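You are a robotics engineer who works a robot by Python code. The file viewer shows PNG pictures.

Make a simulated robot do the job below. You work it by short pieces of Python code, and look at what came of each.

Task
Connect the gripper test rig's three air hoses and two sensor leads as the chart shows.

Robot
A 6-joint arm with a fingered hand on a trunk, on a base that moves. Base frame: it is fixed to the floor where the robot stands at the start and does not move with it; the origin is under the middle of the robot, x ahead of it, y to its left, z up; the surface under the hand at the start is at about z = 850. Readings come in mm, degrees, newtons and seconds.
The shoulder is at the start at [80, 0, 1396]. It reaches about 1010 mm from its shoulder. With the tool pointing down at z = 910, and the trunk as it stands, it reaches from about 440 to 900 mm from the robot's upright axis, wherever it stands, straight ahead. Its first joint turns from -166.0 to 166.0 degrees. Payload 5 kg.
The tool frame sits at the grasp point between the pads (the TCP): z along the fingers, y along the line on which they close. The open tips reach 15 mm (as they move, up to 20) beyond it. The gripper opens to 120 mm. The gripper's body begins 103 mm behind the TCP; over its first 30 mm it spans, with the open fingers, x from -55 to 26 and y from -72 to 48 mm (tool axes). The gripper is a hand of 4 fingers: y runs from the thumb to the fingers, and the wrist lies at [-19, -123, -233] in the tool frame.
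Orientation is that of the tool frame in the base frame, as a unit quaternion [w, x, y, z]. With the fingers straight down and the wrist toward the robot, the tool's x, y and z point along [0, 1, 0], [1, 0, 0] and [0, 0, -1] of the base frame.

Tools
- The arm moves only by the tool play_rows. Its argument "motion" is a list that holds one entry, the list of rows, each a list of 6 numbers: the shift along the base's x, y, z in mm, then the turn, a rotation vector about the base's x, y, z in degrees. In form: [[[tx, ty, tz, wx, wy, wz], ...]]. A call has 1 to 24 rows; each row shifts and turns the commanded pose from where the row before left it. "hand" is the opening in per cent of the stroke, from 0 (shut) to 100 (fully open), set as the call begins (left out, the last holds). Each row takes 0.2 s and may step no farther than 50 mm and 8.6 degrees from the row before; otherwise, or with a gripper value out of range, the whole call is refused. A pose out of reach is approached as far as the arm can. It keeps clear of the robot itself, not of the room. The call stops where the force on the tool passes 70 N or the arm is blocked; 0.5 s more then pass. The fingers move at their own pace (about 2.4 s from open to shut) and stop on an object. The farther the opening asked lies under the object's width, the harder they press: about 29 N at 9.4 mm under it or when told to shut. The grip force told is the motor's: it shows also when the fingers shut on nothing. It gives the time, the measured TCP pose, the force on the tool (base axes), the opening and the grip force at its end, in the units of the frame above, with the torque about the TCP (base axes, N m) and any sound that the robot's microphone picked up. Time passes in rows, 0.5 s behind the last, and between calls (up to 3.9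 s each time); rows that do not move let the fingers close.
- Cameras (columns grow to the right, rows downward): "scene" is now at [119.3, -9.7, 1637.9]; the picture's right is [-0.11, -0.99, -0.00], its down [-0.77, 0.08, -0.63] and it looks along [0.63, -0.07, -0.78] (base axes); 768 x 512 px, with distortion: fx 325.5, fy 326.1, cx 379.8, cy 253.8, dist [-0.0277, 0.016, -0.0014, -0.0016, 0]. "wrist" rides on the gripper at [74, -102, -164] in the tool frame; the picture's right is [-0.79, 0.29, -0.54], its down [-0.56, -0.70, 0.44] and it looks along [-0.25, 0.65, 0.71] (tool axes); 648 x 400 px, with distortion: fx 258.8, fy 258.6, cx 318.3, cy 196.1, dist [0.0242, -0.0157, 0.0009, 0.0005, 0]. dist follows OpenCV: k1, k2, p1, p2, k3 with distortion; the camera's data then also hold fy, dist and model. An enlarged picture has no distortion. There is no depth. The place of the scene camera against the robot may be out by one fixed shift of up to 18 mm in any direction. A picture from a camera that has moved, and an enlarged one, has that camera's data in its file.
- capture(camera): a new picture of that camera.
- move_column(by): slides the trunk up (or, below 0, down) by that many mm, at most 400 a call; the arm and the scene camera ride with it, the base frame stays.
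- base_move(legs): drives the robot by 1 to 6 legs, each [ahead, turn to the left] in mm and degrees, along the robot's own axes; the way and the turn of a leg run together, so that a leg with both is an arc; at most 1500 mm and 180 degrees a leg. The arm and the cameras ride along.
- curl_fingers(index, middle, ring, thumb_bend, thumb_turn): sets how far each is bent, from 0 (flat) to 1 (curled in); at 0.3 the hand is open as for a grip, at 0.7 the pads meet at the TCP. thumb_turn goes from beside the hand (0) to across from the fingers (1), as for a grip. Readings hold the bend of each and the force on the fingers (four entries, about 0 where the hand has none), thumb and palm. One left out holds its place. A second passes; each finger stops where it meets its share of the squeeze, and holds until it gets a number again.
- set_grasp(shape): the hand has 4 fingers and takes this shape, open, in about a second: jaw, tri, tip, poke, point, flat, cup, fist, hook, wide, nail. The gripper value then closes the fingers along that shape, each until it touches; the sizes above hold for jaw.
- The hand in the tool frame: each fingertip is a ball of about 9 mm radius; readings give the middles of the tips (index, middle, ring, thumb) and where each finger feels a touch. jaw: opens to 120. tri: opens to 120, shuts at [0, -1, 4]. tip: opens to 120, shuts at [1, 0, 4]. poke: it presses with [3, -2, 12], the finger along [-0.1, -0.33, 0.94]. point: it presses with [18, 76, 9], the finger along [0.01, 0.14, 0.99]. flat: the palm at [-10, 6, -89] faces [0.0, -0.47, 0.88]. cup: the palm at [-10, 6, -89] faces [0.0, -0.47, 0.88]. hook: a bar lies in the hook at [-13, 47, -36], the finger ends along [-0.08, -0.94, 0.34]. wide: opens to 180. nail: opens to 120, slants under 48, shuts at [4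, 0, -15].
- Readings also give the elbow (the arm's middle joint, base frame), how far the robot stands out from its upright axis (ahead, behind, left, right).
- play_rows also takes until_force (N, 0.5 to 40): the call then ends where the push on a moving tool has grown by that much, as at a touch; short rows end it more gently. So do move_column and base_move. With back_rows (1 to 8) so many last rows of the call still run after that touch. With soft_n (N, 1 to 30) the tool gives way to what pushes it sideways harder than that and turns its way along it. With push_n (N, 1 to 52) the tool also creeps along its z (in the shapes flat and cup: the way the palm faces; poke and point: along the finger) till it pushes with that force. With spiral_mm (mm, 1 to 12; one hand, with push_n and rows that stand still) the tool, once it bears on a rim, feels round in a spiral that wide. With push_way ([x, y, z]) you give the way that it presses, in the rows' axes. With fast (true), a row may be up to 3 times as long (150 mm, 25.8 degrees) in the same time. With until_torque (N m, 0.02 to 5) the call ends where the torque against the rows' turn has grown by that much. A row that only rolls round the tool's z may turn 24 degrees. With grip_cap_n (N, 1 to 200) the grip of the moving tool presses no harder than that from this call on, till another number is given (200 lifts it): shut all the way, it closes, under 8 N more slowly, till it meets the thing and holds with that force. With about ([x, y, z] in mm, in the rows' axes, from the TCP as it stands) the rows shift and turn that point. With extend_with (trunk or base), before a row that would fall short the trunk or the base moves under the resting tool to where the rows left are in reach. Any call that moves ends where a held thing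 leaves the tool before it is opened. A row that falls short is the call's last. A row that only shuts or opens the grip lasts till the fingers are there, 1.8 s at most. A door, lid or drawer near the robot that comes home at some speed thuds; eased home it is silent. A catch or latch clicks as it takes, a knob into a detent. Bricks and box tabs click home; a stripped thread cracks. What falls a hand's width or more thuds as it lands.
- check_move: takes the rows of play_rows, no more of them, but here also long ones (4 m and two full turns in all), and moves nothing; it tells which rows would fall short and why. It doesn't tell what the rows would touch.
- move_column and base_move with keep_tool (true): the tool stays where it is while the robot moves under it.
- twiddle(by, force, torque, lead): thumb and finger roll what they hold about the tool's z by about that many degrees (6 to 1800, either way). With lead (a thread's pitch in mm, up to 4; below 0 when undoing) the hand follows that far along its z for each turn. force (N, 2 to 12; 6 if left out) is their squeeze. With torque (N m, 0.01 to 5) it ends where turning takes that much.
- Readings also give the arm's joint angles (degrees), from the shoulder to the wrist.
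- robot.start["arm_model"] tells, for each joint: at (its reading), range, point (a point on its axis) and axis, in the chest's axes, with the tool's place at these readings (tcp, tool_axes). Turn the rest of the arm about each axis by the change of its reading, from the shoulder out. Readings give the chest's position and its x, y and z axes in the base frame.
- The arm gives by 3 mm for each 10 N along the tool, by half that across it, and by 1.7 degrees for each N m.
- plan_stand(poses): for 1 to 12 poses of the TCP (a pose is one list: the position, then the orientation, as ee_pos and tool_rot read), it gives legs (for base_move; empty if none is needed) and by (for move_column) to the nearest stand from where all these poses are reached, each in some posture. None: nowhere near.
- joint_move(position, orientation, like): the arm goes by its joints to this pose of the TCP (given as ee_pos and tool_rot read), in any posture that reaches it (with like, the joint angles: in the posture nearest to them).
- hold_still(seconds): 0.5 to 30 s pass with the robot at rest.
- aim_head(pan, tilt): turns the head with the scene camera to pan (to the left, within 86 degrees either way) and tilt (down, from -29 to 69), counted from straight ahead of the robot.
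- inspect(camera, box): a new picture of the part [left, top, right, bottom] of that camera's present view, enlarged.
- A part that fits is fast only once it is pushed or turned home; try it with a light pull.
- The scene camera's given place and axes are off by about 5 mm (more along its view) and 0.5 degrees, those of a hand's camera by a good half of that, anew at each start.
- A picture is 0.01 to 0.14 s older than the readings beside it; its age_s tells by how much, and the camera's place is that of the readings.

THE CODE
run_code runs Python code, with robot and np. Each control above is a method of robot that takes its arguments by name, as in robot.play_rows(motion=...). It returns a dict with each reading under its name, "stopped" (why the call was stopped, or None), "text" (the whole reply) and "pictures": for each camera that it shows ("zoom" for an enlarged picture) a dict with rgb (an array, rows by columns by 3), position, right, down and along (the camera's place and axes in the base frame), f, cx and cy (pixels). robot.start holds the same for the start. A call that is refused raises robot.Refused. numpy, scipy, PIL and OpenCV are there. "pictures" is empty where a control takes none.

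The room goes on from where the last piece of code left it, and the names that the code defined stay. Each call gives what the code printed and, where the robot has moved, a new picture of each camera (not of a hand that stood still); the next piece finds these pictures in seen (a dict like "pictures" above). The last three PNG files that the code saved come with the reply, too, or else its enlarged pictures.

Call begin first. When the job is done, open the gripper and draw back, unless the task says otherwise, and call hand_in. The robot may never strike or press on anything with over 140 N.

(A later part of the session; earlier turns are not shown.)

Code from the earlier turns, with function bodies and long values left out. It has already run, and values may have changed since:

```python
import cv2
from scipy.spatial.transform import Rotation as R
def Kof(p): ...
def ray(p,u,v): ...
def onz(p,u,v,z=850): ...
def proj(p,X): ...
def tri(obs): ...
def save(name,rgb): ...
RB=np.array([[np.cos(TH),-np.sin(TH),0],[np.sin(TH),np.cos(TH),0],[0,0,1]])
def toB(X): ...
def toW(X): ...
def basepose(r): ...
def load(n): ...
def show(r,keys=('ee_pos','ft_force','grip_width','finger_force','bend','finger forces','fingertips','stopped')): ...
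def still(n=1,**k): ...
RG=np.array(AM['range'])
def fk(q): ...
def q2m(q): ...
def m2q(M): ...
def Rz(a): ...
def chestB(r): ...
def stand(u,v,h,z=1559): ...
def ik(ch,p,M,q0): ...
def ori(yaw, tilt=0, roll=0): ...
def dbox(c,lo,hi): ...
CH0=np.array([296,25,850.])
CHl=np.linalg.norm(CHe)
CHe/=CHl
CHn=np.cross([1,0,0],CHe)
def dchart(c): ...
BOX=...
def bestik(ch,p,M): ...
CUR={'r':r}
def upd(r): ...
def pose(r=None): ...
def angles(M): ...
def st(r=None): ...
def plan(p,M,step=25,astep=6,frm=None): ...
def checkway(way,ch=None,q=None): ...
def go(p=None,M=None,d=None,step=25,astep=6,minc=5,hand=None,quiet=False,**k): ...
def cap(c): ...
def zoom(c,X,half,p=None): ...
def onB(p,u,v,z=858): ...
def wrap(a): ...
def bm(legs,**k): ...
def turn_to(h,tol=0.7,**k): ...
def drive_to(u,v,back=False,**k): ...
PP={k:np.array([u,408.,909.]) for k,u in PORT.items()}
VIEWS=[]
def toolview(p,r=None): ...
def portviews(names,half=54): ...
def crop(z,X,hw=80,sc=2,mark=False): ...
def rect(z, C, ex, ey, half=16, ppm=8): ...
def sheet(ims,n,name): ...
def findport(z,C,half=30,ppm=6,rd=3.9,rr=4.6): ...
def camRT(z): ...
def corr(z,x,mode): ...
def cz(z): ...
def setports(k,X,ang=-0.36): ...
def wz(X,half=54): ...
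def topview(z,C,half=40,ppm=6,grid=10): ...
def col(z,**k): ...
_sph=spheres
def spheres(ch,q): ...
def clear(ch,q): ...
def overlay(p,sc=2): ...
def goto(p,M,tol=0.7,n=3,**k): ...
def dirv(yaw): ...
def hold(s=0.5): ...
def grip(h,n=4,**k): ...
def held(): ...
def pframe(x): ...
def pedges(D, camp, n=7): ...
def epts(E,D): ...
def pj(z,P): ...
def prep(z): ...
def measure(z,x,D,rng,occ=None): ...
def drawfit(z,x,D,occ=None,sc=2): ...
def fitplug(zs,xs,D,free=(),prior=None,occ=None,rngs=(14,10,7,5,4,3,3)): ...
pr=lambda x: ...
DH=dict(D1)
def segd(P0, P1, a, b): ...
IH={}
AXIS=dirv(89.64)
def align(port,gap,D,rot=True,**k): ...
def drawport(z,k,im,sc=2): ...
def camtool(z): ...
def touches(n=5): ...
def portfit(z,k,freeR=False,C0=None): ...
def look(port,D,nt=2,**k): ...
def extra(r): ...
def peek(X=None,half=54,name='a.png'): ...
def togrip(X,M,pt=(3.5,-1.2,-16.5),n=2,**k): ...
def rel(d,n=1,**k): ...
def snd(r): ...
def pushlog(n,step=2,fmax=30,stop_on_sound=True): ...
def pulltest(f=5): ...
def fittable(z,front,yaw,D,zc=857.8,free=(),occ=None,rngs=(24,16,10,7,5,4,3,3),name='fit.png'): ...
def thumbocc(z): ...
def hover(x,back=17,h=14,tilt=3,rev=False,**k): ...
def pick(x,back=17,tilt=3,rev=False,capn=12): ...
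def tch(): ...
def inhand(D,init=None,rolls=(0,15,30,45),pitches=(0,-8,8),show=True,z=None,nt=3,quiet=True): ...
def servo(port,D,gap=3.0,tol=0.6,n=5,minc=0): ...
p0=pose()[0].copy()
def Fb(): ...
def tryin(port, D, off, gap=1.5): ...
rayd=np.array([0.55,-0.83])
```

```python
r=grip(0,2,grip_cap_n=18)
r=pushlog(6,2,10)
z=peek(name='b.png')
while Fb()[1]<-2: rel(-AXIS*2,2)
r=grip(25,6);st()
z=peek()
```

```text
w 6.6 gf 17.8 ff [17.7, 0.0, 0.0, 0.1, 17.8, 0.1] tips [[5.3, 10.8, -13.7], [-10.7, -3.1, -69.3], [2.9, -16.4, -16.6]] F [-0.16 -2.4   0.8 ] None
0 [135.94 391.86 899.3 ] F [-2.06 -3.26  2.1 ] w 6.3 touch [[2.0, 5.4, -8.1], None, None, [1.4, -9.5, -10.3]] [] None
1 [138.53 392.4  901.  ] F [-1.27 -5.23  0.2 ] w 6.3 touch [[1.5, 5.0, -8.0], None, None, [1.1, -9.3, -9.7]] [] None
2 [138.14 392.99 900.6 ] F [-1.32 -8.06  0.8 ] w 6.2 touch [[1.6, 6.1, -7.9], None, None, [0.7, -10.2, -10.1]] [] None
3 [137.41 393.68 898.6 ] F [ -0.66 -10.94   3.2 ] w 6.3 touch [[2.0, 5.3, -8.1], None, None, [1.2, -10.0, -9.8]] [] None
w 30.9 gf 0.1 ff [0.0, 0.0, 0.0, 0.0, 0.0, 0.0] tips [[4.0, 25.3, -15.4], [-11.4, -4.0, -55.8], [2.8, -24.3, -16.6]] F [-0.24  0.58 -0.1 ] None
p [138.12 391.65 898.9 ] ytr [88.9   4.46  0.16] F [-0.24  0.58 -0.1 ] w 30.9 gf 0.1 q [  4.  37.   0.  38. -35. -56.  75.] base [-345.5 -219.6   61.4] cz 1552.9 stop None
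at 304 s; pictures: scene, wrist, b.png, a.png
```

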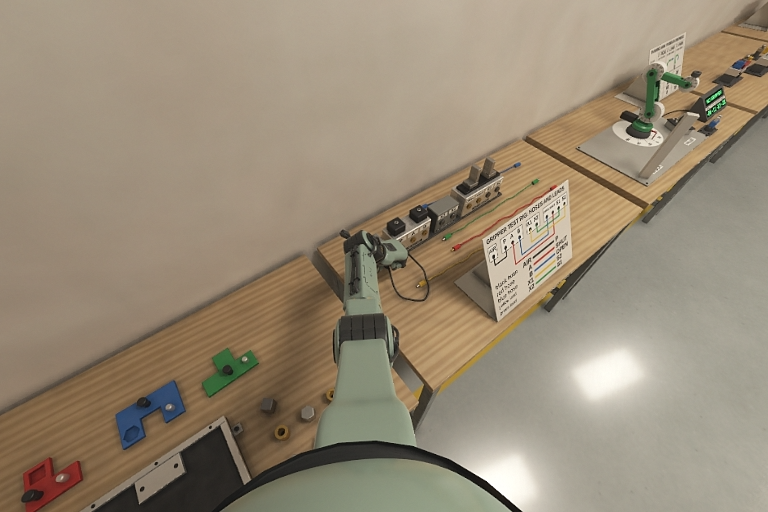

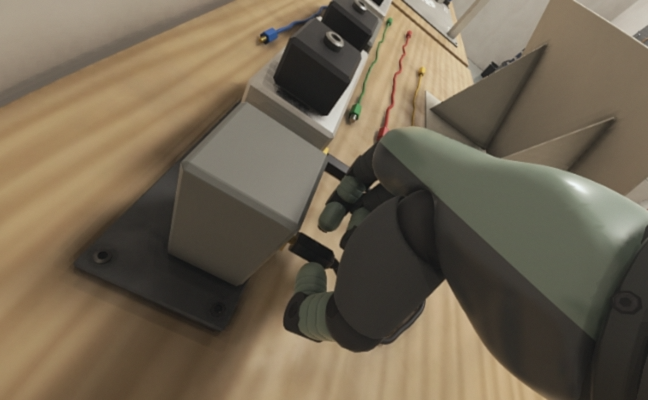

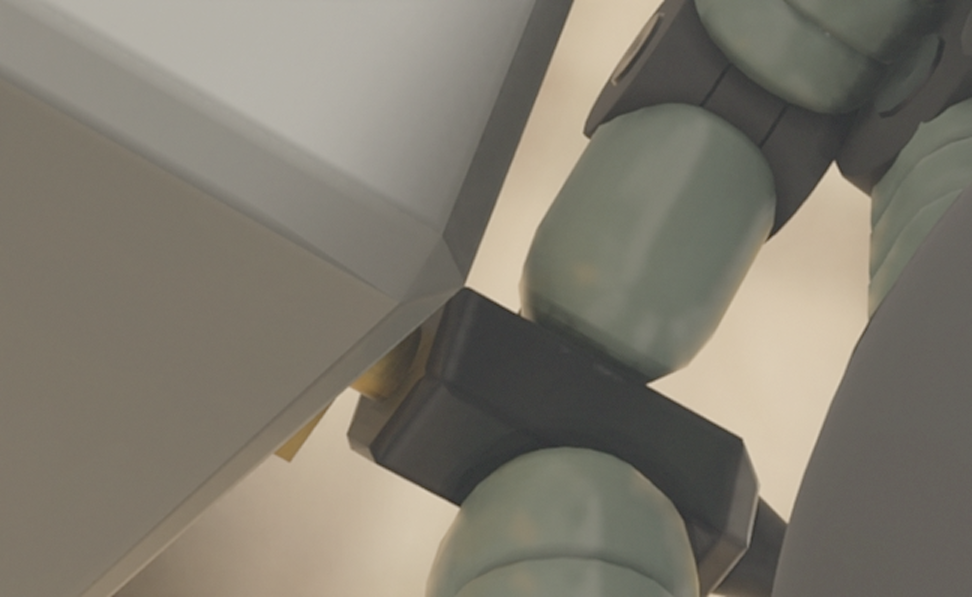

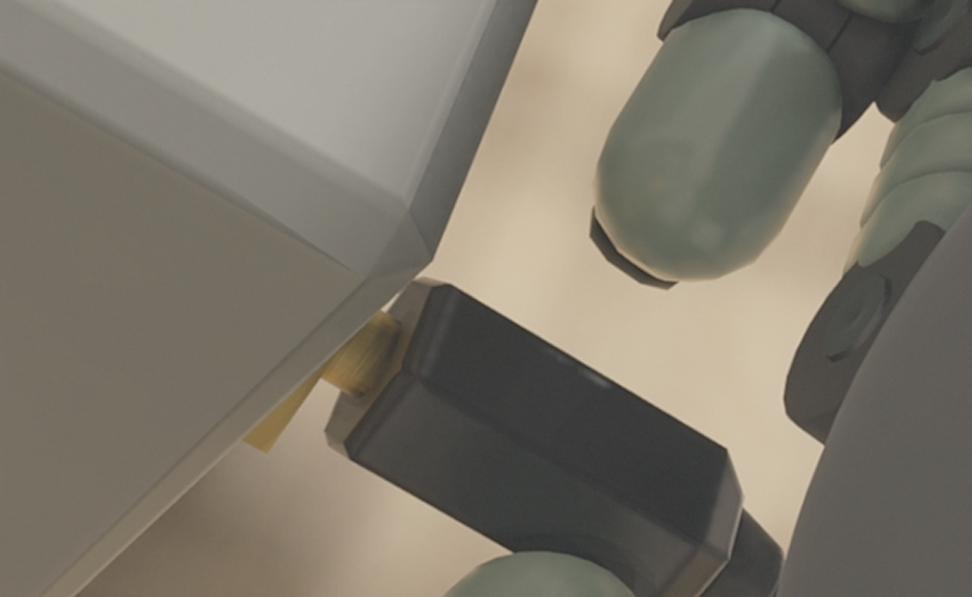

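```python
def home(port,out,M,fmax=30):
    togrip(PP[port]-AXIS*(out+19),M)
    r=grip(0,7,grip_cap_n=200);print(r.get('touch'))
    r=pushlog(16,2,fmax);s=snd(r)
    if s: pushlog(1,2,fmax)
    return s
PP['AIR'][1]=416.2
s=home('AIR',6,ori(89.6,8,0))
z=peek()
if s: pulltest(5)
```

```text
pinch err [-0.38 -1.31  0.64]
p [134.74 389.75 895.4 ] ytr [89.84  8.07 -0.25] F [-0.42  0.03 -0.5 ] w 30.9 gf 0.0 q [  4.  34.   0.  43. -34. -54.  74.] base [-345.5 -219.6   61.4] cz 1552.8 stop None
w 10.4 gf 5.4 ff [5.4, 0.0, 0.0, 0.0, 3.6, 0.1] tips [[5.6, 13.7, -14.7], [-11.1, -3.4, -61.0], [2.8, -16.1, -16.4]] F [ 0.71 -1.11  2.9 ] None
[[5.1, 7.0, -12.3], None, None, [2.0, -10.9, -13.3]]
0 [134.55 390.11 896.9 ] F [ 0.7  -3.38  3.  ] w 10.5 touch [[5.7, 7.3, -11.4], None, None, [2.0, -9.4, -12.7]] [] None
1 [136.9  392.44 896.9 ] F [ 0.1  -3.76  2.7 ] w 10.8 touch [[4.9, 5.7, -10.7], None, None, [1.7, -10.7, -12.6]] [] None
2 [135.02 393.98 897.4 ] F [ 0.31 -4.91  4.1 ] w 10.5 touch [[5.0, 6.2, -11.1], None, None, [1.9, -9.2, -13.3]] [] None
3 [136.48 397.78 896.8 ] F [-0.55 -6.2   5.9 ] w 11.3 touch [[4.9, 5.8, -10.5], None, None, [2.8, -9.4, -13.0]] [] None
4 [135.64 399.04 897.5 ] F [ 1.33 -3.49  4.6 ] w 11.0 touch [[4.4, 5.7, -11.4], None, None, [1.8, -10.0, -12.8]] [] None
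5 [136.72 401.45 897.6 ] F [ 2.22 -4.97  3.8 ] w 11.0 touch [[4.8, 6.2, -10.7], None, None, [2.5, -10.6, -13.0]] [] None
6 [136.43 403.45 896.4 ] F [-0.51 -5.49  6.1 ] w 11.1 touch [[4.6, 6.3, -12.4], None, None, [1.4, -11.5, -13.7]] [] None
7 [136.14 404.39 897.6 ] F [ 0.28 -5.33  4.7 ] w 11.1 touch [[5.9, 5.7, -11.1], None, None, [1.6, -11.0, -12.7]] [] None
8 [137.58 405.93 897.4 ] F [-0.07 -5.38  4.9 ] w 11.1 touch [[5.3, 5.5, -11.8], None, None, [2.1, -10.9, -13.4]] [] None
9 [137.06 408.65 897.6 ] F [-0.2  -6.15  8.6 ] w 11.4 touch [[4.8, 5.9, -12.2], None, None, [1.8, -11.1, -13.1]] [] None
10 [136.08 409.92 897.5 ] F [-0.71 -6.47  5.4 ] w 11.3 touch [[6.0, 7.4, -10.4], None, None, [2.2, -10.4, -13.4]] [] None
11 [137.71 409.89 897.  ] F [-1.07 -8.65  5.8 ] w 11.5 touch [[8.7, 9.6, -12.1], None, None, [2.3, -10.8, -12.6]] [] None
12 [137.82 410.52 896.9 ] F [  0.5  -12.72   5.8 ] w 11.6 touch [[7.9, 8.4, -13.1], None, None, [3.1, -12.3, -12.8]] [] None
13 [138.22 411.27 896.7 ] F [  0.14 -11.7    6.6 ] w 11.6 touch [[6.7, 8.8, -11.6], None, None, [5.0, -12.7, -12.5]] [] None
14 [137.93 414.34 897.1 ] F [  1.08 -12.47   5.5 ] w 11.9 touch [[5.3, 7.9, -12.3], None, None, [3.5, -14.1, -13.4]] [] None
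15 [137.4  414.94 897.2 ] F [ -2.09 -17.65  10.1 ] w 12.8 touch [[6.0, 9.1, -12.9], None, None, [3.1, -14.8, -12.8]] [] None
at 319 s; pictures: scene, wrist, a.png
```

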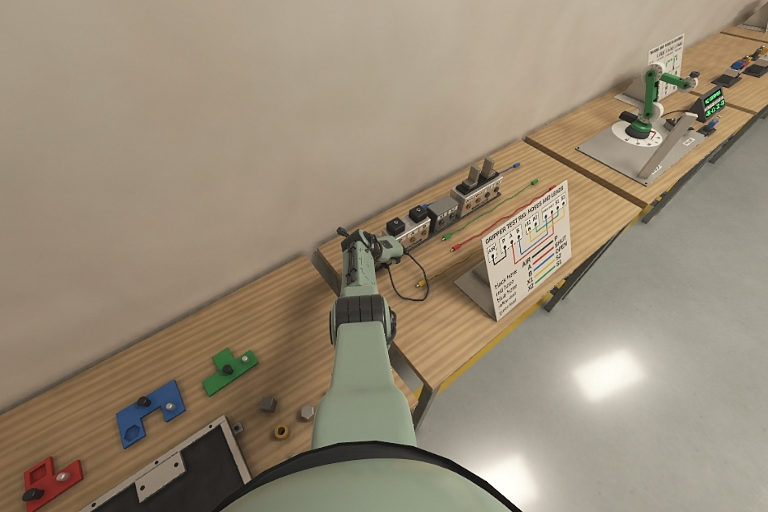

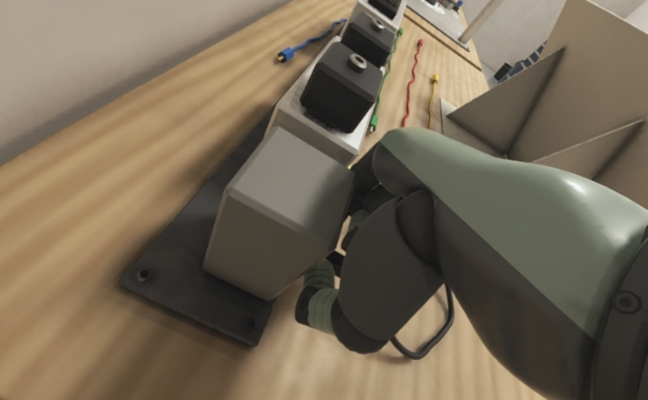

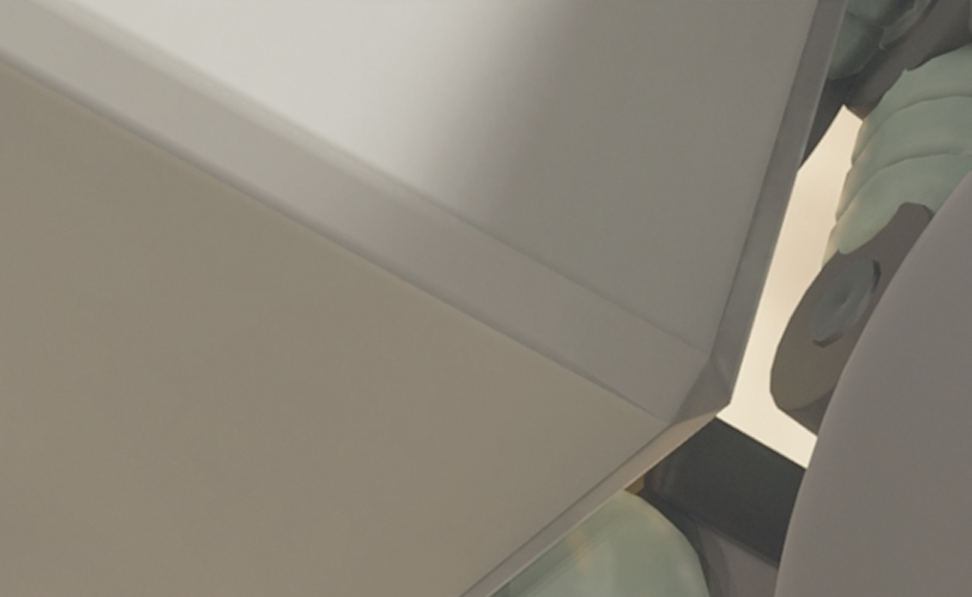

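```python
rel(-AXIS*7,3)
r=grip(26,6)
go(d=-AXIS*22,step=5,minc=-20)
z=peek()
pr=lambda x:np.array([(x[3]-89.64)*1,x[4]*1])
xs,_,sc=fitplug([z],[np.r_[PP['AIR']-AXIS*6,89.6,0,0]],DH,prior=[pr],occ=[thumbocc(z)]);print(xs,sc,PP['AIR'])
```

```text
w 25.3 gf 0.2 ff [0.5, 0.0, 0.0, 0.0, 1.7, 0.0] tips [[4.3, 20.9, -14.7], [-10.9, -4.0, -60.2], [3.2, -23.9, -17.9]] F [-0.96 -1.64  0.7 ] None
clr (1, 'finger', 'air') p [137.25 394.47 896.4 ] ytr [89.6   7.91 -0.03] F [ 0.34 -0.24 -0.3 ] w 31.7 gf 0.0 q [  4.  35.   0.  42. -34. -54.  75.] base [-345.5 -219.6   61.4] cz 1553.5 stop None
[array([135.09, 410.57, 909.95,  89.84,   1.57,  -0.24])] [48.439345179101466] [134.6 416.2 911. ]
at 325 s; pictures: scene, wrist, a.png
```

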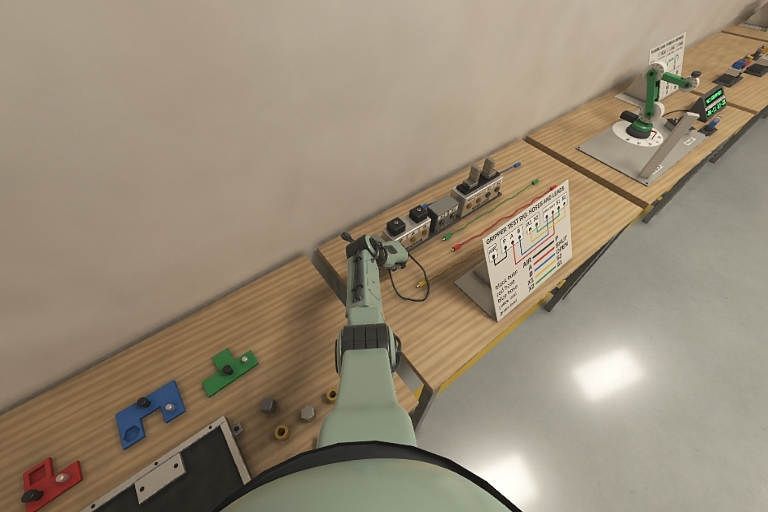

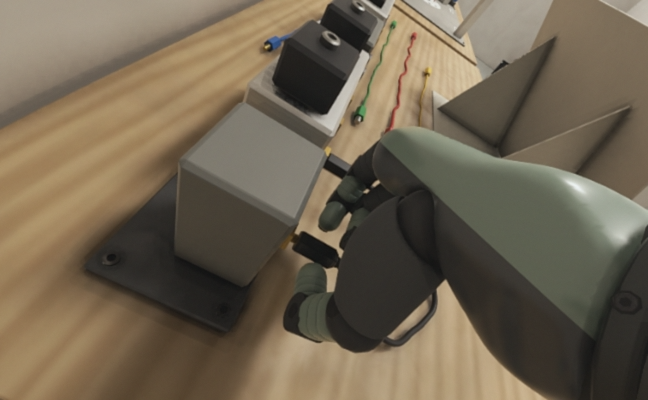

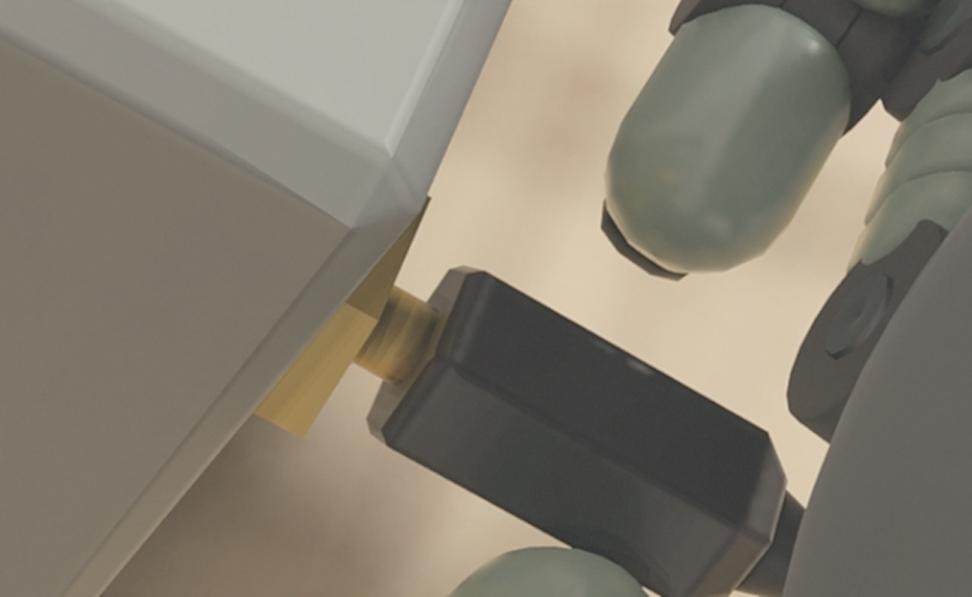

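```python
def home(port,out,M,fmax=30,zs=(-19,-21,-17.5),back=20):
    for zz in zs:
        togrip(PP[port]-AXIS*(out+back),M,pt=(3.5,-1.2,zz))
        r=grip(0,7,grip_cap_n=200);print(r.get('touch'))
        if r['finger_force']>22: break
        grip(25,5)
    else: raise RuntimeError('no firm grip')
    p0=pose()[0].copy();s=[]
    for i in range(18):
        r=rel(AXIS*2,2);F=Fb();s=snd(r);adv=(pose()[0]-p0)@AXIS
        print(i,'adv %.1f'%adv,'F',F,'gf',r['finger_force'],'w',r['grip_width'],s,r['stopped'])
        if s or r['stopped'] or -F[1]>fmax or adv>out+7: break
    if s: pushlog(1,2,fmax)
    return s
s=home('AIR',5.7,ori(89.6,8,0))
z=peek()
if s: pulltest(5)
```

```text
pinch err [-0.44 -0.62  0.1 ]
p [134.15 390.56 891.5 ] ytr [89.59  7.86 -0.14] F [0.5  0.04 0.6 ] w 31.7 gf 0.1 q [  4.  34.   0.  42. -34. -54.  75.] base [-345.5 -219.6   61.4] cz 1553.5 stop None
w 10.8 gf 28.8 ff [23.6, 0.0, 0.0, 0.0, 23.0, 0.0] tips [[4.7, 12.0, -15.6], [-10.9, -1.9, -70.0], [3.3, -16.1, -17.9]] F [ 1.8  -0.69  0.9 ] None
[[6.5, 6.9, -17.3], None, None, [2.6, -10.0, -20.2]]
0 adv 0.2 F [ 1.91 -3.25 -0.1 ] gf 29.3 w 10.8 [] None
1 adv -0.7 F [ 2.17 -7.94 -1.  ] gf 29.1 w 10.8 [] None
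2 adv 2.4 F [ 2.65 -8.04 -0.6 ] gf 29.1 w 10.7 [] None
3 adv 2.8 F [  1.29 -11.5   -0.8 ] gf 29.1 w 10.7 [] None
4 adv 3.4 F [  1.07 -11.69   0.3 ] gf 28.8 w 9.0 [] None
5 adv 3.8 F [  1.55 -14.06   0.3 ] gf 29.0 w 7.8 [] None
6 adv 8.1 F [  1.18 -13.19  -0.8 ] gf 29.2 w 7.2 ['heard: snap'] None
0 [134.91 397.6  886.4 ] F [  0.19 -14.19  -0.1 ] w 6.3 touch [[5.9, 4.4, -18.8], None, None, [2.6, -6.3, -21.3]] [] None
  pull [132.58 397.83 885.4 ] [ 1.59 -8.04  0.  ] [] None
  pull [132.76 397.32 885.7 ] [-0.11 -3.82 -2.9 ] [] None
  pull [135.03 398.37 885.  ] [ 1.52 -1.59 -2.2 ] [] None
  pull [134.56 396.63 886.6 ] [-1.97 -1.85 -2.8 ] [] None
  pull [135.1  397.37 886.3 ] [-1.06  1.06 -5.1 ] [] None
  pull [135.07 396.95 886.5 ] [-0.25  3.63 -5.7 ] [] None
  pull [134.35 396.72 888.6 ] [ 0.67  6.83 -5.3 ] [] None
at 339 s; pictures: scene, wrist, a.png
```

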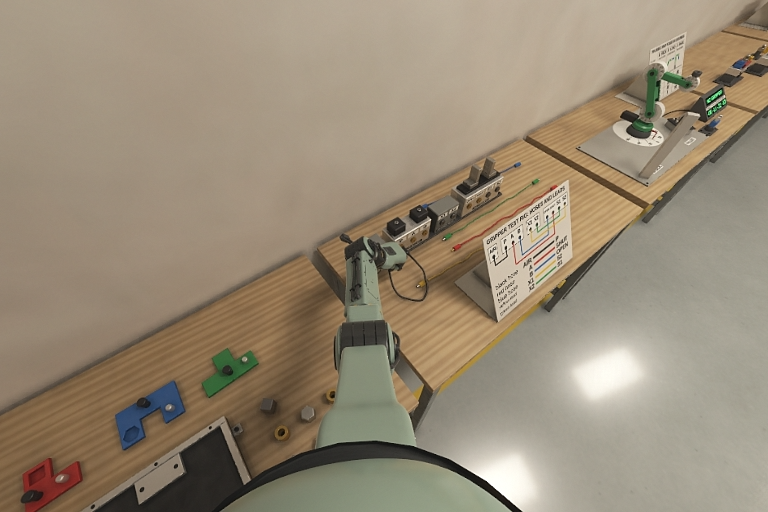

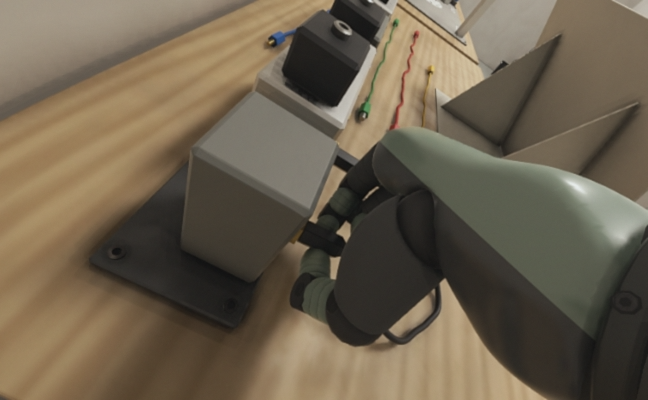

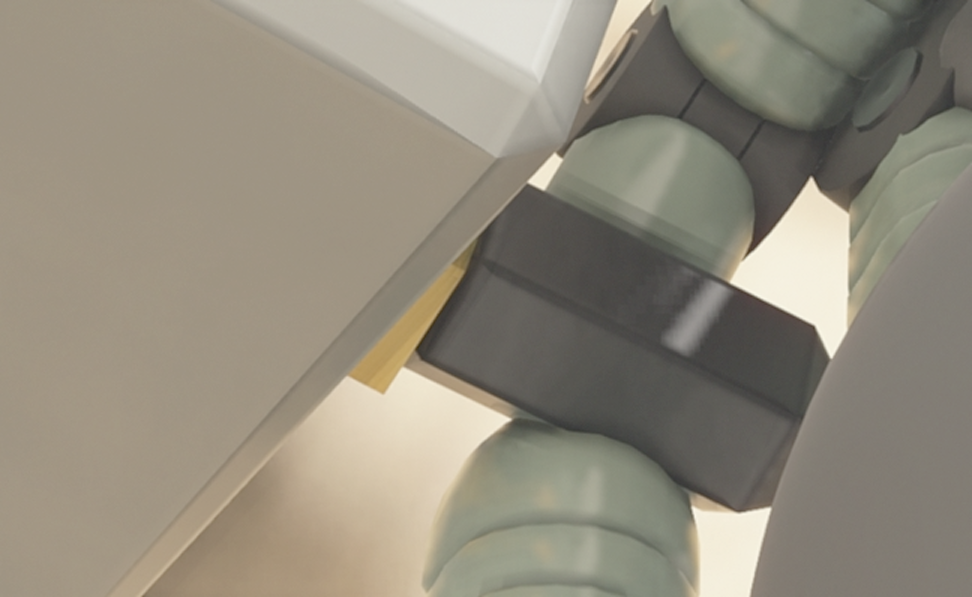

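```python
r=grip(28,6)
go(d=[0,-8,40],step=8,minc=-5)
go(p=[150,335,950],M=ori(95,8,0),step=15,minc=0)
z=peek((PP['P']+PP['AIR'])/2-AXIS*12,110)
```

```text
w 34.9 gf 0.1 ff [0.0, 0.0, 0.0, 0.1, 0.0, 0.0] tips [[3.2, 25.6, -14.7], [-11.4, -3.8, -55.5], [3.4, -27.6, -17.3]] F [ 0.35 -0.09 -0.4 ] None
clr (18, 'finger', 'air') p [134.94 385.27 932.7 ] ytr [89.6   7.65 -0.04] F [-0.6   0.54  0.3 ] w 34.9 gf 0.1 q [  5.  31.   0.  54. -31. -62.  69.] base [-345.5 -219.6   61.4] cz 1553.4 stop None
clr (39, 'finger', 'air') p [148.94 335.72 950.  ] ytr [95.35  8.31 -0.13] F [0.11 0.63 0.2 ] w 34.9 gf 0.0 q [ 10.  23.   0.  70. -23. -63.  53.] base [-345.5 -219.6   61.4] cz 1553.4 stop None
at 344 s; pictures: scene, wrist, a.png
```

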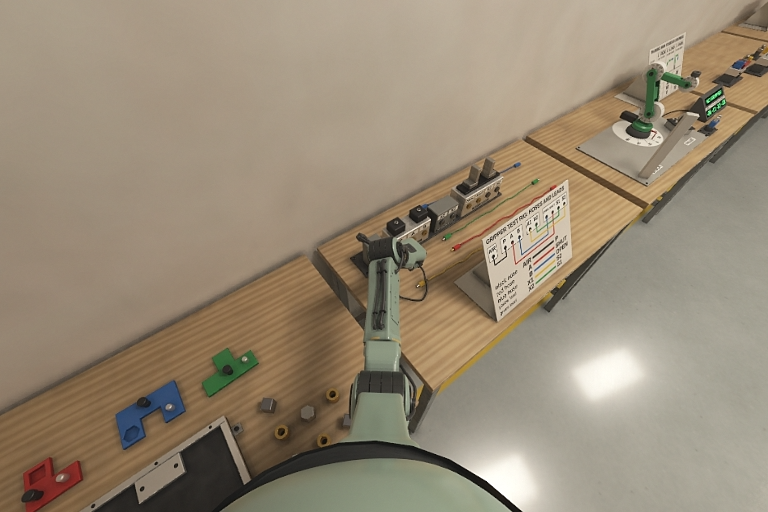

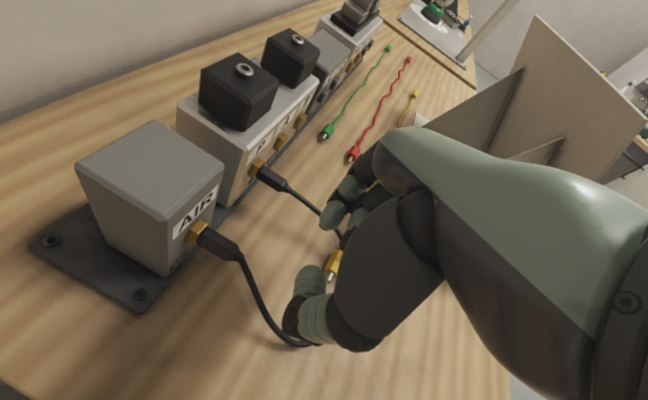

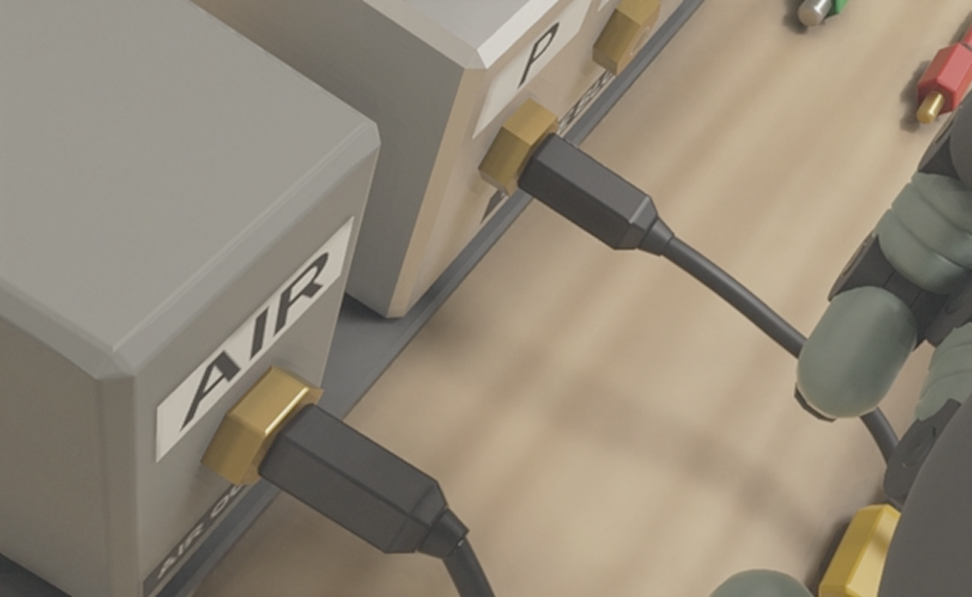

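```python
go(p=[80,200,1020],M=ori(140,0,0))
go(p=[20,120,1050],M=ori(200,0,0),hand=12)
ch=chestB(CUR['r'])
for M in [ori(240,25,0),ori(235,30,0),ori(230,20,0)]:
    for p in ([-20,120,1050],[-60,150,1100],[-40,100,1000]):
        q,e=ik(ch,p,M,CUR['r']['joint angles']);print(angles(M),p,q.round(),round(e),clear(ch,q))
```

```text
clr (88, 'finger', 'air') p [  81.82  200.15 1018.7 ] ytr [140.12  -0.17  -0.15] F [-0.29 -0.12 -0.4 ] w 34.9 gf 0.2 q [ 25.   5.   0. 108.   8. -77. -13.] base [-345.5 -219.6   61.4] cz 1553.4 stop None
clr (158, 'palm', 'chart') p [  19.8   119.94 1049.4 ] ytr [-160.      0.02   -0.11] F [-0.57 -0.1  -0.6 ] w 15.0 gf 0.0 q [  39.    9.    0.  109.   40. -111.  -70.] base [-345.5 -219.6   61.4] cz 1553.3 stop None
[-120.   25.    0.] [-20, 120, 1050] [  29.   15.    0.   91.   37. -115.  -86.] 109 (115, 'tip', 'nb')
[-120.   25.    0.] [-60, 150, 1100] [  25.   11.    0.  103.   46. -115.  -73.] 121 (154, 'tip', 'nb')
[-120.   25.    0.] [-40, 100, 1000] [  28.   13.    0.   86.   32. -115.  -91.] 87 (67, 'tip', 'nb')
[-125.   30.    0.] [-20, 120, 1050] [  30.   18.    0.   83.   39. -115.  -79.] 109 (117, 'tip', 'nb')
[-125.   30.    0.] [-60, 150, 1100] [  26.   13.    0.   99.   49. -115.  -66.] 121 (157, 'tip', 'nb')
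[-125.   30.    0.] [-40, 100, 1000] [  29.   17.    0.   77.   34. -115.  -85.] 88 (69, 'tip', 'nb')
[-130.   20.    0.] [-20, 120, 1050] [  32.   12.    0.   97.   41. -115.  -80.] 81 (132, 'tip', 'nb')
[-130.   20.    0.] [-60, 150, 1100] [  28.   10.    0.  107.   48. -115.  -69.] 91 (170, 'tip', 'nb')
[-130.   20.    0.] [-40, 100, 1000] [  32.    9.    0.   93.   37. -115.  -86.] 61 (83, 'tip', 'nb')
at 349 s; pictures: scene, wrist
```

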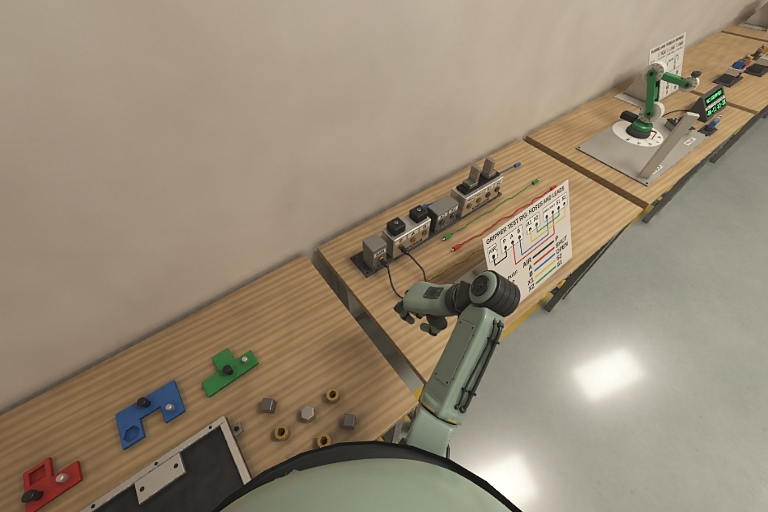

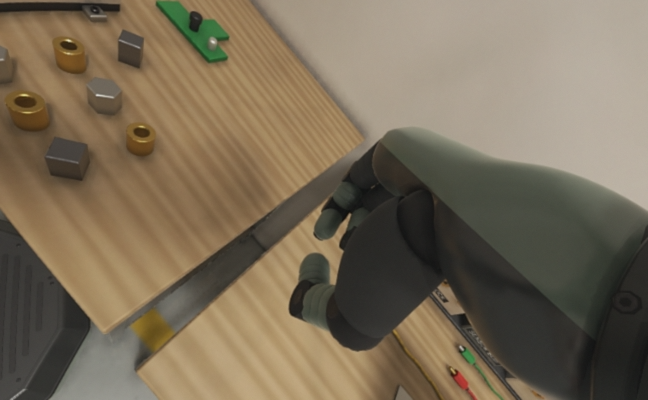

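```python
go(p=[20,160,1080],M=ori(130,10,0))
go(p=[20,280,1200],M=ori(80,60,10))
go(p=[-20,300,1330],M=ori(70,100,10))
ims=[]
for h in (10,22):
    grip(h,4);p,M=pose();z=zoom('scene',p+M@np.array([0,-10,-40.]),70)
    ft=np.array(CUR['r']['fingertips'])
    C=p+M@np.array([5,-10,-45.]);im=rect(z,C,M[:,1],-M[:,2],80,4).copy()
    for y in range(-90,71,10):
        for zz in range(-120,31,10): cv2.circle(im,(int((y+10+80)*4),int((zz+45+80)*4)),1,(0,255,255),-1)
        if y%20==0: cv2.putText(im,str(y),(int((y+90)*4)-10,12),0,.4,(0,255,255),1)
    for zz in range(-120,31,20): cv2.putText(im,str(zz),(2,int((zz+125)*4)+4),0,.4,(0,255,255),1)
    for t in ft[[0,3]]: cv2.circle(im,(int((t[1]+90)*4),int((t[2]+125)*4)),36,(255,0,0),1)
    ims.append(im)
sheet(ims,2,'hand.png')
```

```text
clr (191, 'tip', 'nb') p [  19.97  158.76 1080.  ] ytr [129.65  10.38  -0.02] F [-0.5  -0.04  0.3 ] w 15.0 gf 0.1 q [ 28.  -2.   0. 126.  12. -88.   1.] base [-345.5 -219.6   61.4] cz 1553.4 stop None
clr (201, 'fore', 'nb') p [  17.69  282.36 1200.8 ] ytr [80.25 59.89 10.1 ] F [-0.58 -0.24  0.4 ] w 15.0 gf 0.1 q [ 10.  -4.   0. 132.  -8. -68.  87.] base [-345.5 -219.6   61.4] cz 1553.4 stop None
clr (204, 'fore', 'nb') p [ -18.86  298.61 1328.9 ] ytr [ 69.98 100.18  10.17] F [-0.99  0.07 -0.9 ] w 15.0 gf 0.1 q [-11.  -8.   0. 130. -60. -49. 152.] base [-345.5 -219.6   61.4] cz 1553.4 stop None
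w 11.6 gf 0.0 ff [0.0, 0.0, 0.0, 0.0, 0.1, 0.0] tips [[5.1, 14.9, -13.9], [-12.7, -3.8, -54.8], [2.6, -16.1, -17.4]] F [-1.09  0.64  0.7 ] None
w 27.1 gf 0.2 ff [0.0, 0.1, 0.0, 0.0, 0.0, 0.0] tips [[4.5, 22.1, -14.9], [-12.7, -3.8, -54.8], [3.3, -23.0, -16.9]] F [-0.28  0.02  0.7 ] None
at 359 s; pictures: scene, wrist, hand.png
```

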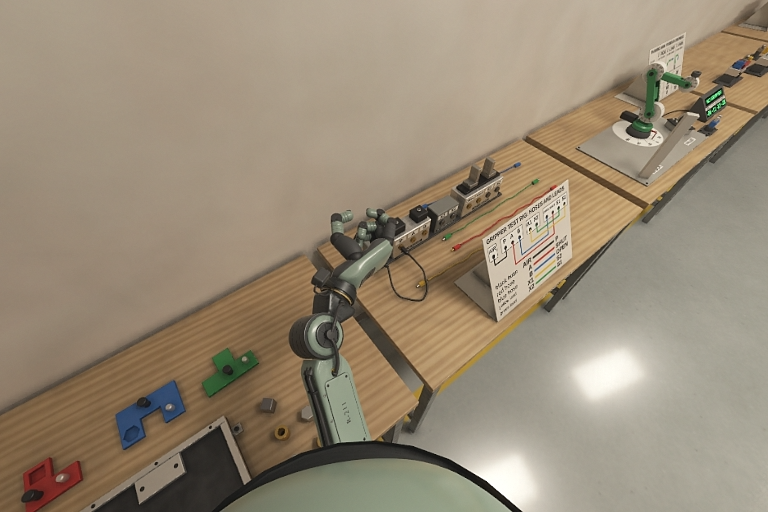

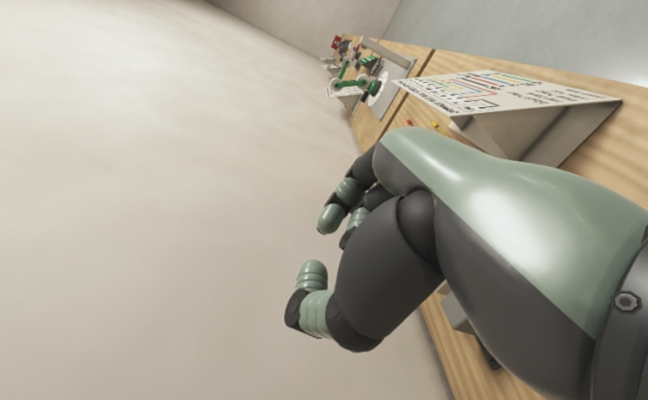

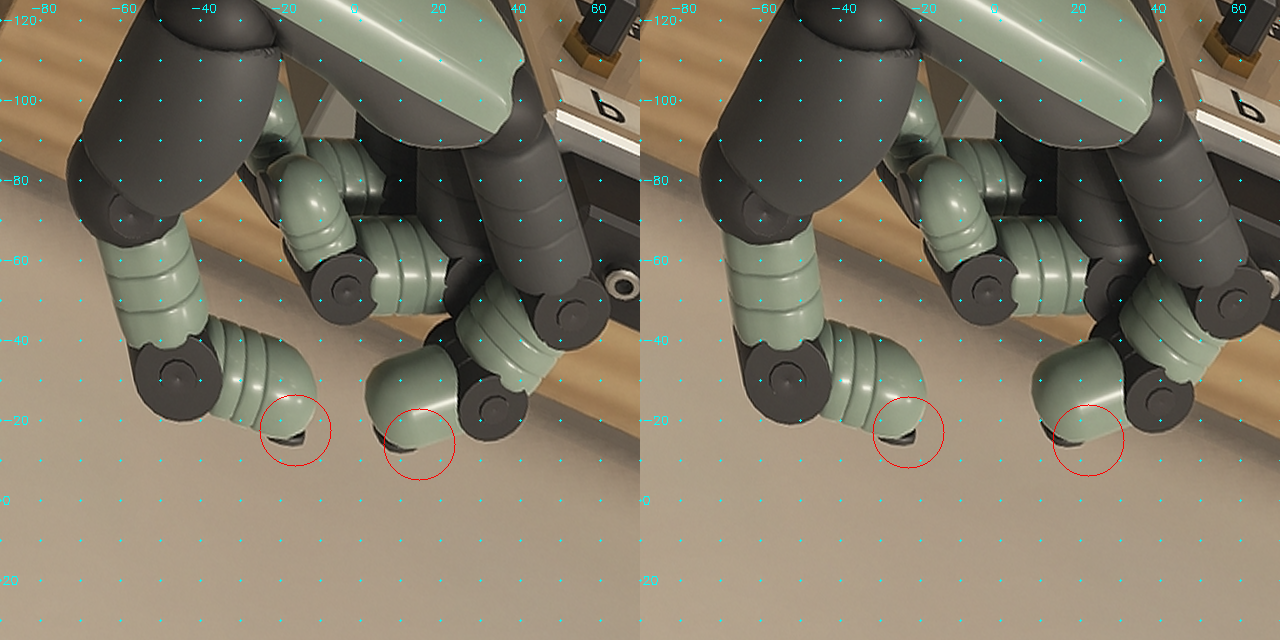

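```python
def spheres(ch,q):
    S=_sph(ch,q);P,T,fr=fk(q);tl=lambda x:ch[1]@(P+T@np.array(x,float))+ch[0]
    ft=np.array(CUR['r']['fingertips']);i,t=ft[0],ft[3]
    def seg(a,b,rad,n,name):
        for s in np.linspace(0,1,n): S.append((tl(np.array(a)+(np.array(b)-np.array(a))*s),rad,name))
    dip=i+[0,21,-2];pip=np.array([5,50+i[1]*.45,-41]);ip=t+[0,-26,-6]
    seg(i,dip,9,3,'tip');seg(dip,pip,9.5,3,'finger');seg(pip,[8,38,-90],11,4,'finger')
    seg(t,ip,10.5,3,'tip');seg(ip,[0,-55,-66],12,4,'finger');seg([0,-55,-66],[0,-42,-100],20,3,'finger')
    seg([-11,0,-45],[-11,30,-46],9.5,3,'finger');seg([-33,0,-55],[-33,25,-52],9.5,3,'finger')
    return S
def plugbox(k): BOX['plug'+k]=(list(PP[k]+[-8,-38,-7]),list(PP[k]+[8,0,7]))
plugbox('AIR');plugbox('P')
def margin(q): return round(float(np.min(np.minimum(q-RG[:,0],RG[:,1]-q)[[0,1,4,5,6]])))
def scan(poses,shoulders,zs=(1559,1480,1400,1320),seed=[0,30,0,50,-20,-90,100],top=5):
    out=[]
    for su,sv in shoulders:
        for z in zs:
            ch=stand(su,sv-80,90,z);q=np.array(seed,float);res=[]
            for p,M in poses:
                q,e=ik(ch,p,M,q)
                if e>1 or q[3]<22: break
                res.append((clear(ch,q),margin(q),q))
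            else: out.append((min(min(r[0][0],3*r[1]) for r in res),su,sv,z,[(r[0],r[1],round(r[2][3])) for r in res]))
    out.sort(key=lambda a:-a[0])
    for o in out[:top]: print(o)
BOXT=BOX.pop('table')
print('red R');scan([([1000,310,844],ori(0,3))],[(u,v) for u in (600,680,760,840) for v in (-60,-120,-180,-240)],seed=[20,40,0,40,-10,-100,150])
print('trail 815');scan([([815,310,844],ori(0,3))],[(u,v) for u in (500,560,620,680,740) for v in (-60,-100,-140,-180)],seed=[20,40,0,40,-10,-100,150])
print('trail 760');scan([([760,310,844],ori(0,3))],[(u,v) for u in (440,500,560,620,680) for v in (-60,-100,-140,-180)],seed=[20,40,0,40,-10,-100,150])
print('yellow R');scan([([795,255,844],ori(-3,3))],[(u,v) for u in (500,560,620,680,740) for v in (-100,-140,-180,-220)],seed=[20,40,0,40,-10,-100,150])
BOX['table']=BOXT
```

```text
red R
(33, 680, -120, 1480, [((71, 'fore', 'chart'), 11, 28)])
(30, 760, -60, 1559, [((93, 'fore', 'chart'), 10, 44)])
(23, 600, -60, 1480, [((23, 'fore', 'chart'), 11, 34)])
(12, 600, -120, 1400, [((13, 'elbow', 'chart'), 4, 32)])
(12, 840, -60, 1559, [((123, 'elbow', 'chart'), 4, 54)])
trail 815
(9, 500, -60, 1559, [((9, 'wrist', 'jaws'), 17, 24)])
(8, 620, -100, 1559, [((8, 'wrist', 'jaws'), 7, 33)])
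(2, 560, -60, 1559, [((2, 'fore', 'chart'), 11, 42)])
(0, 680, -100, 1559, [((0, 'fore', 'chart'), 2, 41)])
(-9, 680, -180, 1480, [((-9, 'fore', 'chart'), 1, 30)])
trail 760
(-22, 620, -180, 1480, [((-22, 'wrist', 'jaws'), 1, 29)])
(-23, 620, -100, 1559, [((-23, 'wrist', 'jaws'), 2, 41)])
(-24, 560, -100, 1559, [((-24, 'wrist', 'jaws'), 7, 32)])
(-25, 560, -60, 1559, [((-25, 'wrist', 'jaws'), 6, 50)])
(-26, 500, -60, 1559, [((-26, 'wrist', 'jaws'), 11, 41)])
yellow R
(-1, 560, -140, 1559, [((-1, 'fore', 'chart'), 8, 31)])
(-6, 500, -100, 1559, [((-6, 'fore', 'chart'), 13, 37)])
(-21, 620, -140, 1559, [((-21, 'fore', 'chart'), 4, 42)])
(-25, 500, -180, 1480, [((-25, 'fore', 'chart'), 8, 30)])
(-28, 560, -100, 1559, [((-28, 'fore', 'chart'), 7, 49)])
at 359 s; pictures: none, as the robot has not moved
```

```python
setports('P',[224.5,416.0,910.6])
def inspose(k,gap,roll,tilt=4):
    M=ori(89.64,tilt,roll);return PP[k]-AXIS*gap-M@np.array([36,-2.5,-12.]),M
def clearsel(ch,q,sel=('chart',),parts=('fore','elbow','upper','wrist','hand')):
    S=[s for s in spheres(ch,q) if s[2] in parts];return round(min(dchart2(s[0])-s[1] for s in S))
def dchart2(c):
    d=c-CH0;return dbox(np.array([d[0],d@CHe,d@CHn]),[0,0,-3],[425,CHl,3])
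for k in ['OPEN','SHUT','S1','S2']:
    print(k)
    for roll in (20,28):
      for s in range(-120,81,25):
        ax=np.array([880,-200])+s*dirv(122)[:2];ch=stand(ax[0],ax[1],122,1556);o=[];q=np.array([0,35,0,40,-30,-80,130.])
        for gap in (25,5,-20):
            q,e=ik(ch,*inspose(k,gap,roll),q);o.append((clearsel(ch,q),round(q[3]),margin(q)) if e<1 else None)
        if o[-1] and o[0][0]>5: print('  roll',roll,'s',s,ax.round(),o,q.round())
```

```text
OPEN
  roll 20 s -45 [ 904. -238.] [(12, 48, 26), (25, 41, 29), (54, 26, 36)] [  0.  46.   0.  26. -16. -79. 128.]
  roll 28 s -70 [ 917. -259.] [(15, 47, 31), (29, 38, 35), (66, 18, 45)] [  3.  50.   0.  18. -10. -70. 125.]
SHUT
  roll 20 s -70 [ 917. -259.] [(8, 50, 26), (21, 42, 30), (47, 29, 36)] [  4.  44.   0.  29. -17. -79. 124.]
  roll 28 s -95 [ 930. -281.] [(13, 47, 31), (27, 39, 35), (62, 19, 45)] [  7.  49.   0.  19. -10. -70. 121.]
S1
  roll 20 s -95 [ 930. -281.] [(7, 50, 27), (20, 42, 31), (46, 28, 38)] [  9.  45.   0.  28. -17. -77. 120.]
  roll 28 s -120 [ 944. -302.] [(14, 47, 33), (28, 38, 37), (71, 12, 50)] [ 11.  53.   0.  12. -11. -65. 118.]
S2
  roll 20 s -120 [ 944. -302.] [(12, 49, 29), (25, 41, 33), (55, 23, 41)] [ 13.  47.   0.  23. -18. -74. 117.]
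  roll 28 s -120 [ 944. -302.] [(22, 54, 30), (33, 47, 33), (52, 34, 39)] [ 16.  42.   0.  34. -10. -76. 111.]
  roll 28 s -95 [ 930. -281.] [(16, 62, 27), (24, 56, 30), (38, 47, 34)] [ 17.  35.   0.  47. -10. -81. 109.]
  roll 28 s -70 [ 917. -259.] [(11, 69, 25), (18, 63, 27), (28, 56, 30)] [ 17.  30.   0.  56. -10. -85. 108.]
  roll 28 s -45 [ 904. -238.] [(7, 74, 23), (12, 70, 25), (20, 63, 27)] [ 18.  25.   0.  63. -10. -88. 107.]
at 359 s; pictures: none, as the robot has not moved
```

```python
go(p=[20,250,1220],M=ori(90,45,0))
go(p=[40,150,1180],M=ori(115,5,0))
go(p=[150,80,1190],M=ori(125,0,0),hand=27)
drive_to(-520,-545,back=True)
drive_to(1096,-545)
drive_to(900,-232)
r=upd(robot.aim_head(pan=-20,tilt=52));st()
```

```text
clr (200, 'fore', 'nb') p [  18.73  247.92 1220.8 ] ytr [90.27 45.06 -0.15] F [0.3  0.26 1.3 ] w 27.1 gf 0.1 q [ 15.   0.   0. 137.  -3. -82.  61.] base [-345.5 -219.6   61.4] cz 1553.4 stop None
clr (200, 'elbow', 'nb') p [  41.31  150.33 1180.  ] ytr [115.01   4.84  -0.05] F [-0.25  0.44  0.1 ] w 27.1 gf 0.1 q [  22.    9.    0.  136.   -5. -107.   13.] base [-345.5 -219.6   61.4] cz 1553.4 stop None
clr (151, 'finger', 'chart') p [ 149.17   79.95 1189.9 ] ytr [124.88   0.25  -0.07] F [-0.31  0.66 -0.3 ] w 32.9 gf 0.0 q [  40.   17.    0.  126.    9. -106.   -8.] base [-345.5 -219.6   61.4] cz 1553.4 stop None
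base [-520.6 -539.7   61. ]
base [1092.3 -551.5   -0.9]
base [ 899.5 -230.   120.9]
p [ 893.19  347.73 1190.5 ] ytr [-175.27    0.14   -0.07] F [-0.06  0.22 -0.2 ] w 32.9 gf 0.1 q [  40.   17.    0.  126.    9. -106.   -8.] base [ 899.4 -229.9  120.9] cz 1553.1 stop None
at 393 s; pictures: scene, wrist
```

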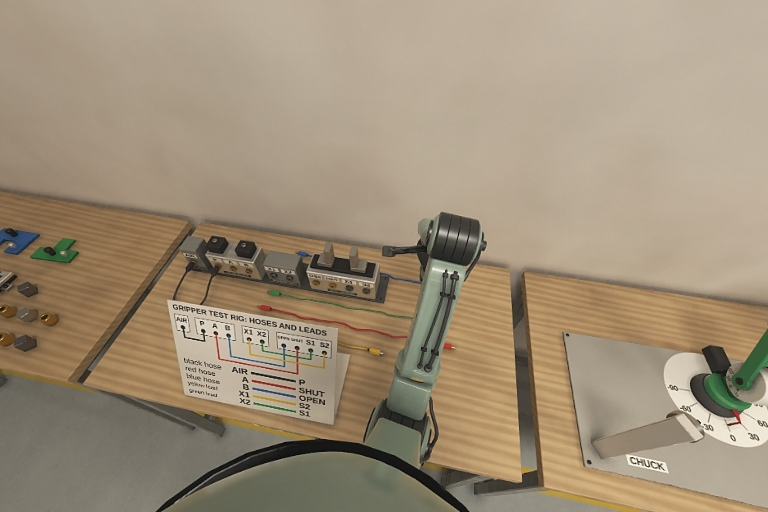

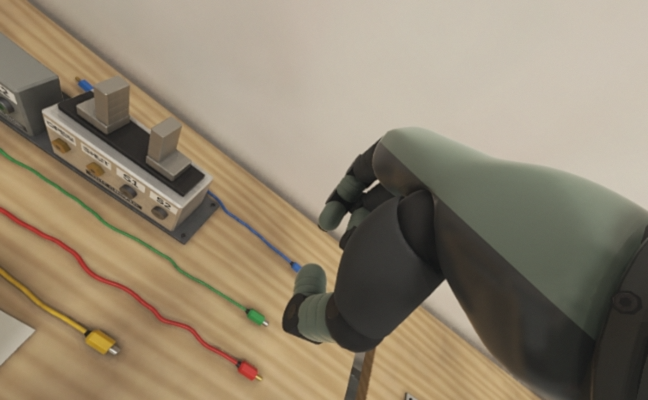

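```python
BOX['nbR']=([1320,20,850],[1900,600,1300])
ids=[]
for p,M in [([860,340,1060],ori(190,5,0)),([800,370,1040],ori(185,0,10)),([720,370,1060],ori(160,5,15)),([660,350,1060],ori(125,10,20)),([600,340,1050],ori(100,10,20))]:
    try: go(p=p,M=M,minc=20)
    except RuntimeError as e: print(e);continue
    hold();ids+=portviews(['X1','X2','OPEN','SHUT','S1','S2'])
    CHV=globals().setdefault('CHV',[]);CHV.append(cz(toolview(cap('wrist'))))
ims=[]
for i in ids:
    z=VIEWS[i];k=z['name'];kw=dict(rd=5.0,rr=5.8) if k[0]=='X' or k in('S1','S2') else {}
    z['uv'],z['sc'],im,X=findport(cz(z)|{'name':k},PP[k],16,6,**kw);ims.append(im);z['X']=X
sheet(ims,8,'ports.png')
```

```text
clr (124, 'finger', 'grip') p [ 858.26  341.34 1058.9 ] ytr [-170.05    5.01   -0.03] F [ 0.38 -0.73 -0.8 ] w 32.9 gf 0.0 q [ 40.   6.   0. 115.  15. -86. -13.] base [ 899.4 -229.9  120.9] cz 1553.2 stop None
clr (65, 'finger', 'grip') p [ 802.15  368.24 1040.8 ] ytr [-174.86   -0.26   10.06] F [-0.13  0.15  0.1 ] w 32.9 gf 0.0 q [ 27.  14.   0. 104.   0. -91.  -1.] base [ 899.4 -229.9  120.9] cz 1553.3 stop None
clr (31, 'finger', 'jaws') p [ 718.89  371.64 1058.5 ] ytr [159.89   5.02  15.26] F [-0.54  0.46 -0.6 ] w 32.9 gf 0.1 q [ 16.  18.   0. 101.  -9. -99.  34.] base [ 899.4 -229.9  120.9] cz 1552.3 stop None
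clr (31, 'finger', 'jaws') p [ 658.13  348.75 1061.  ] ytr [124.83   9.68  20.26] F [ 0.21 -0.08  0.8 ] w 32.9 gf 0.1 q [   7.   19.    0.  101.  -16. -108.   78.] base [ 899.4 -229.9  120.9] cz 1552.3 stop None
clr (61, 'finger', 'jaws') p [ 600.2   340.83 1049.8 ] ytr [100.    10.19  20.06] F [ 0.03 -0.64 -0.4 ] w 32.9 gf 0.0 q [  -2.   23.    0.   92.  -21. -113.  110.] base [ 899.4 -229.9  120.9] cz 1552.3 stop None
at 403 s; pictures: scene, wrist, ports.png
```

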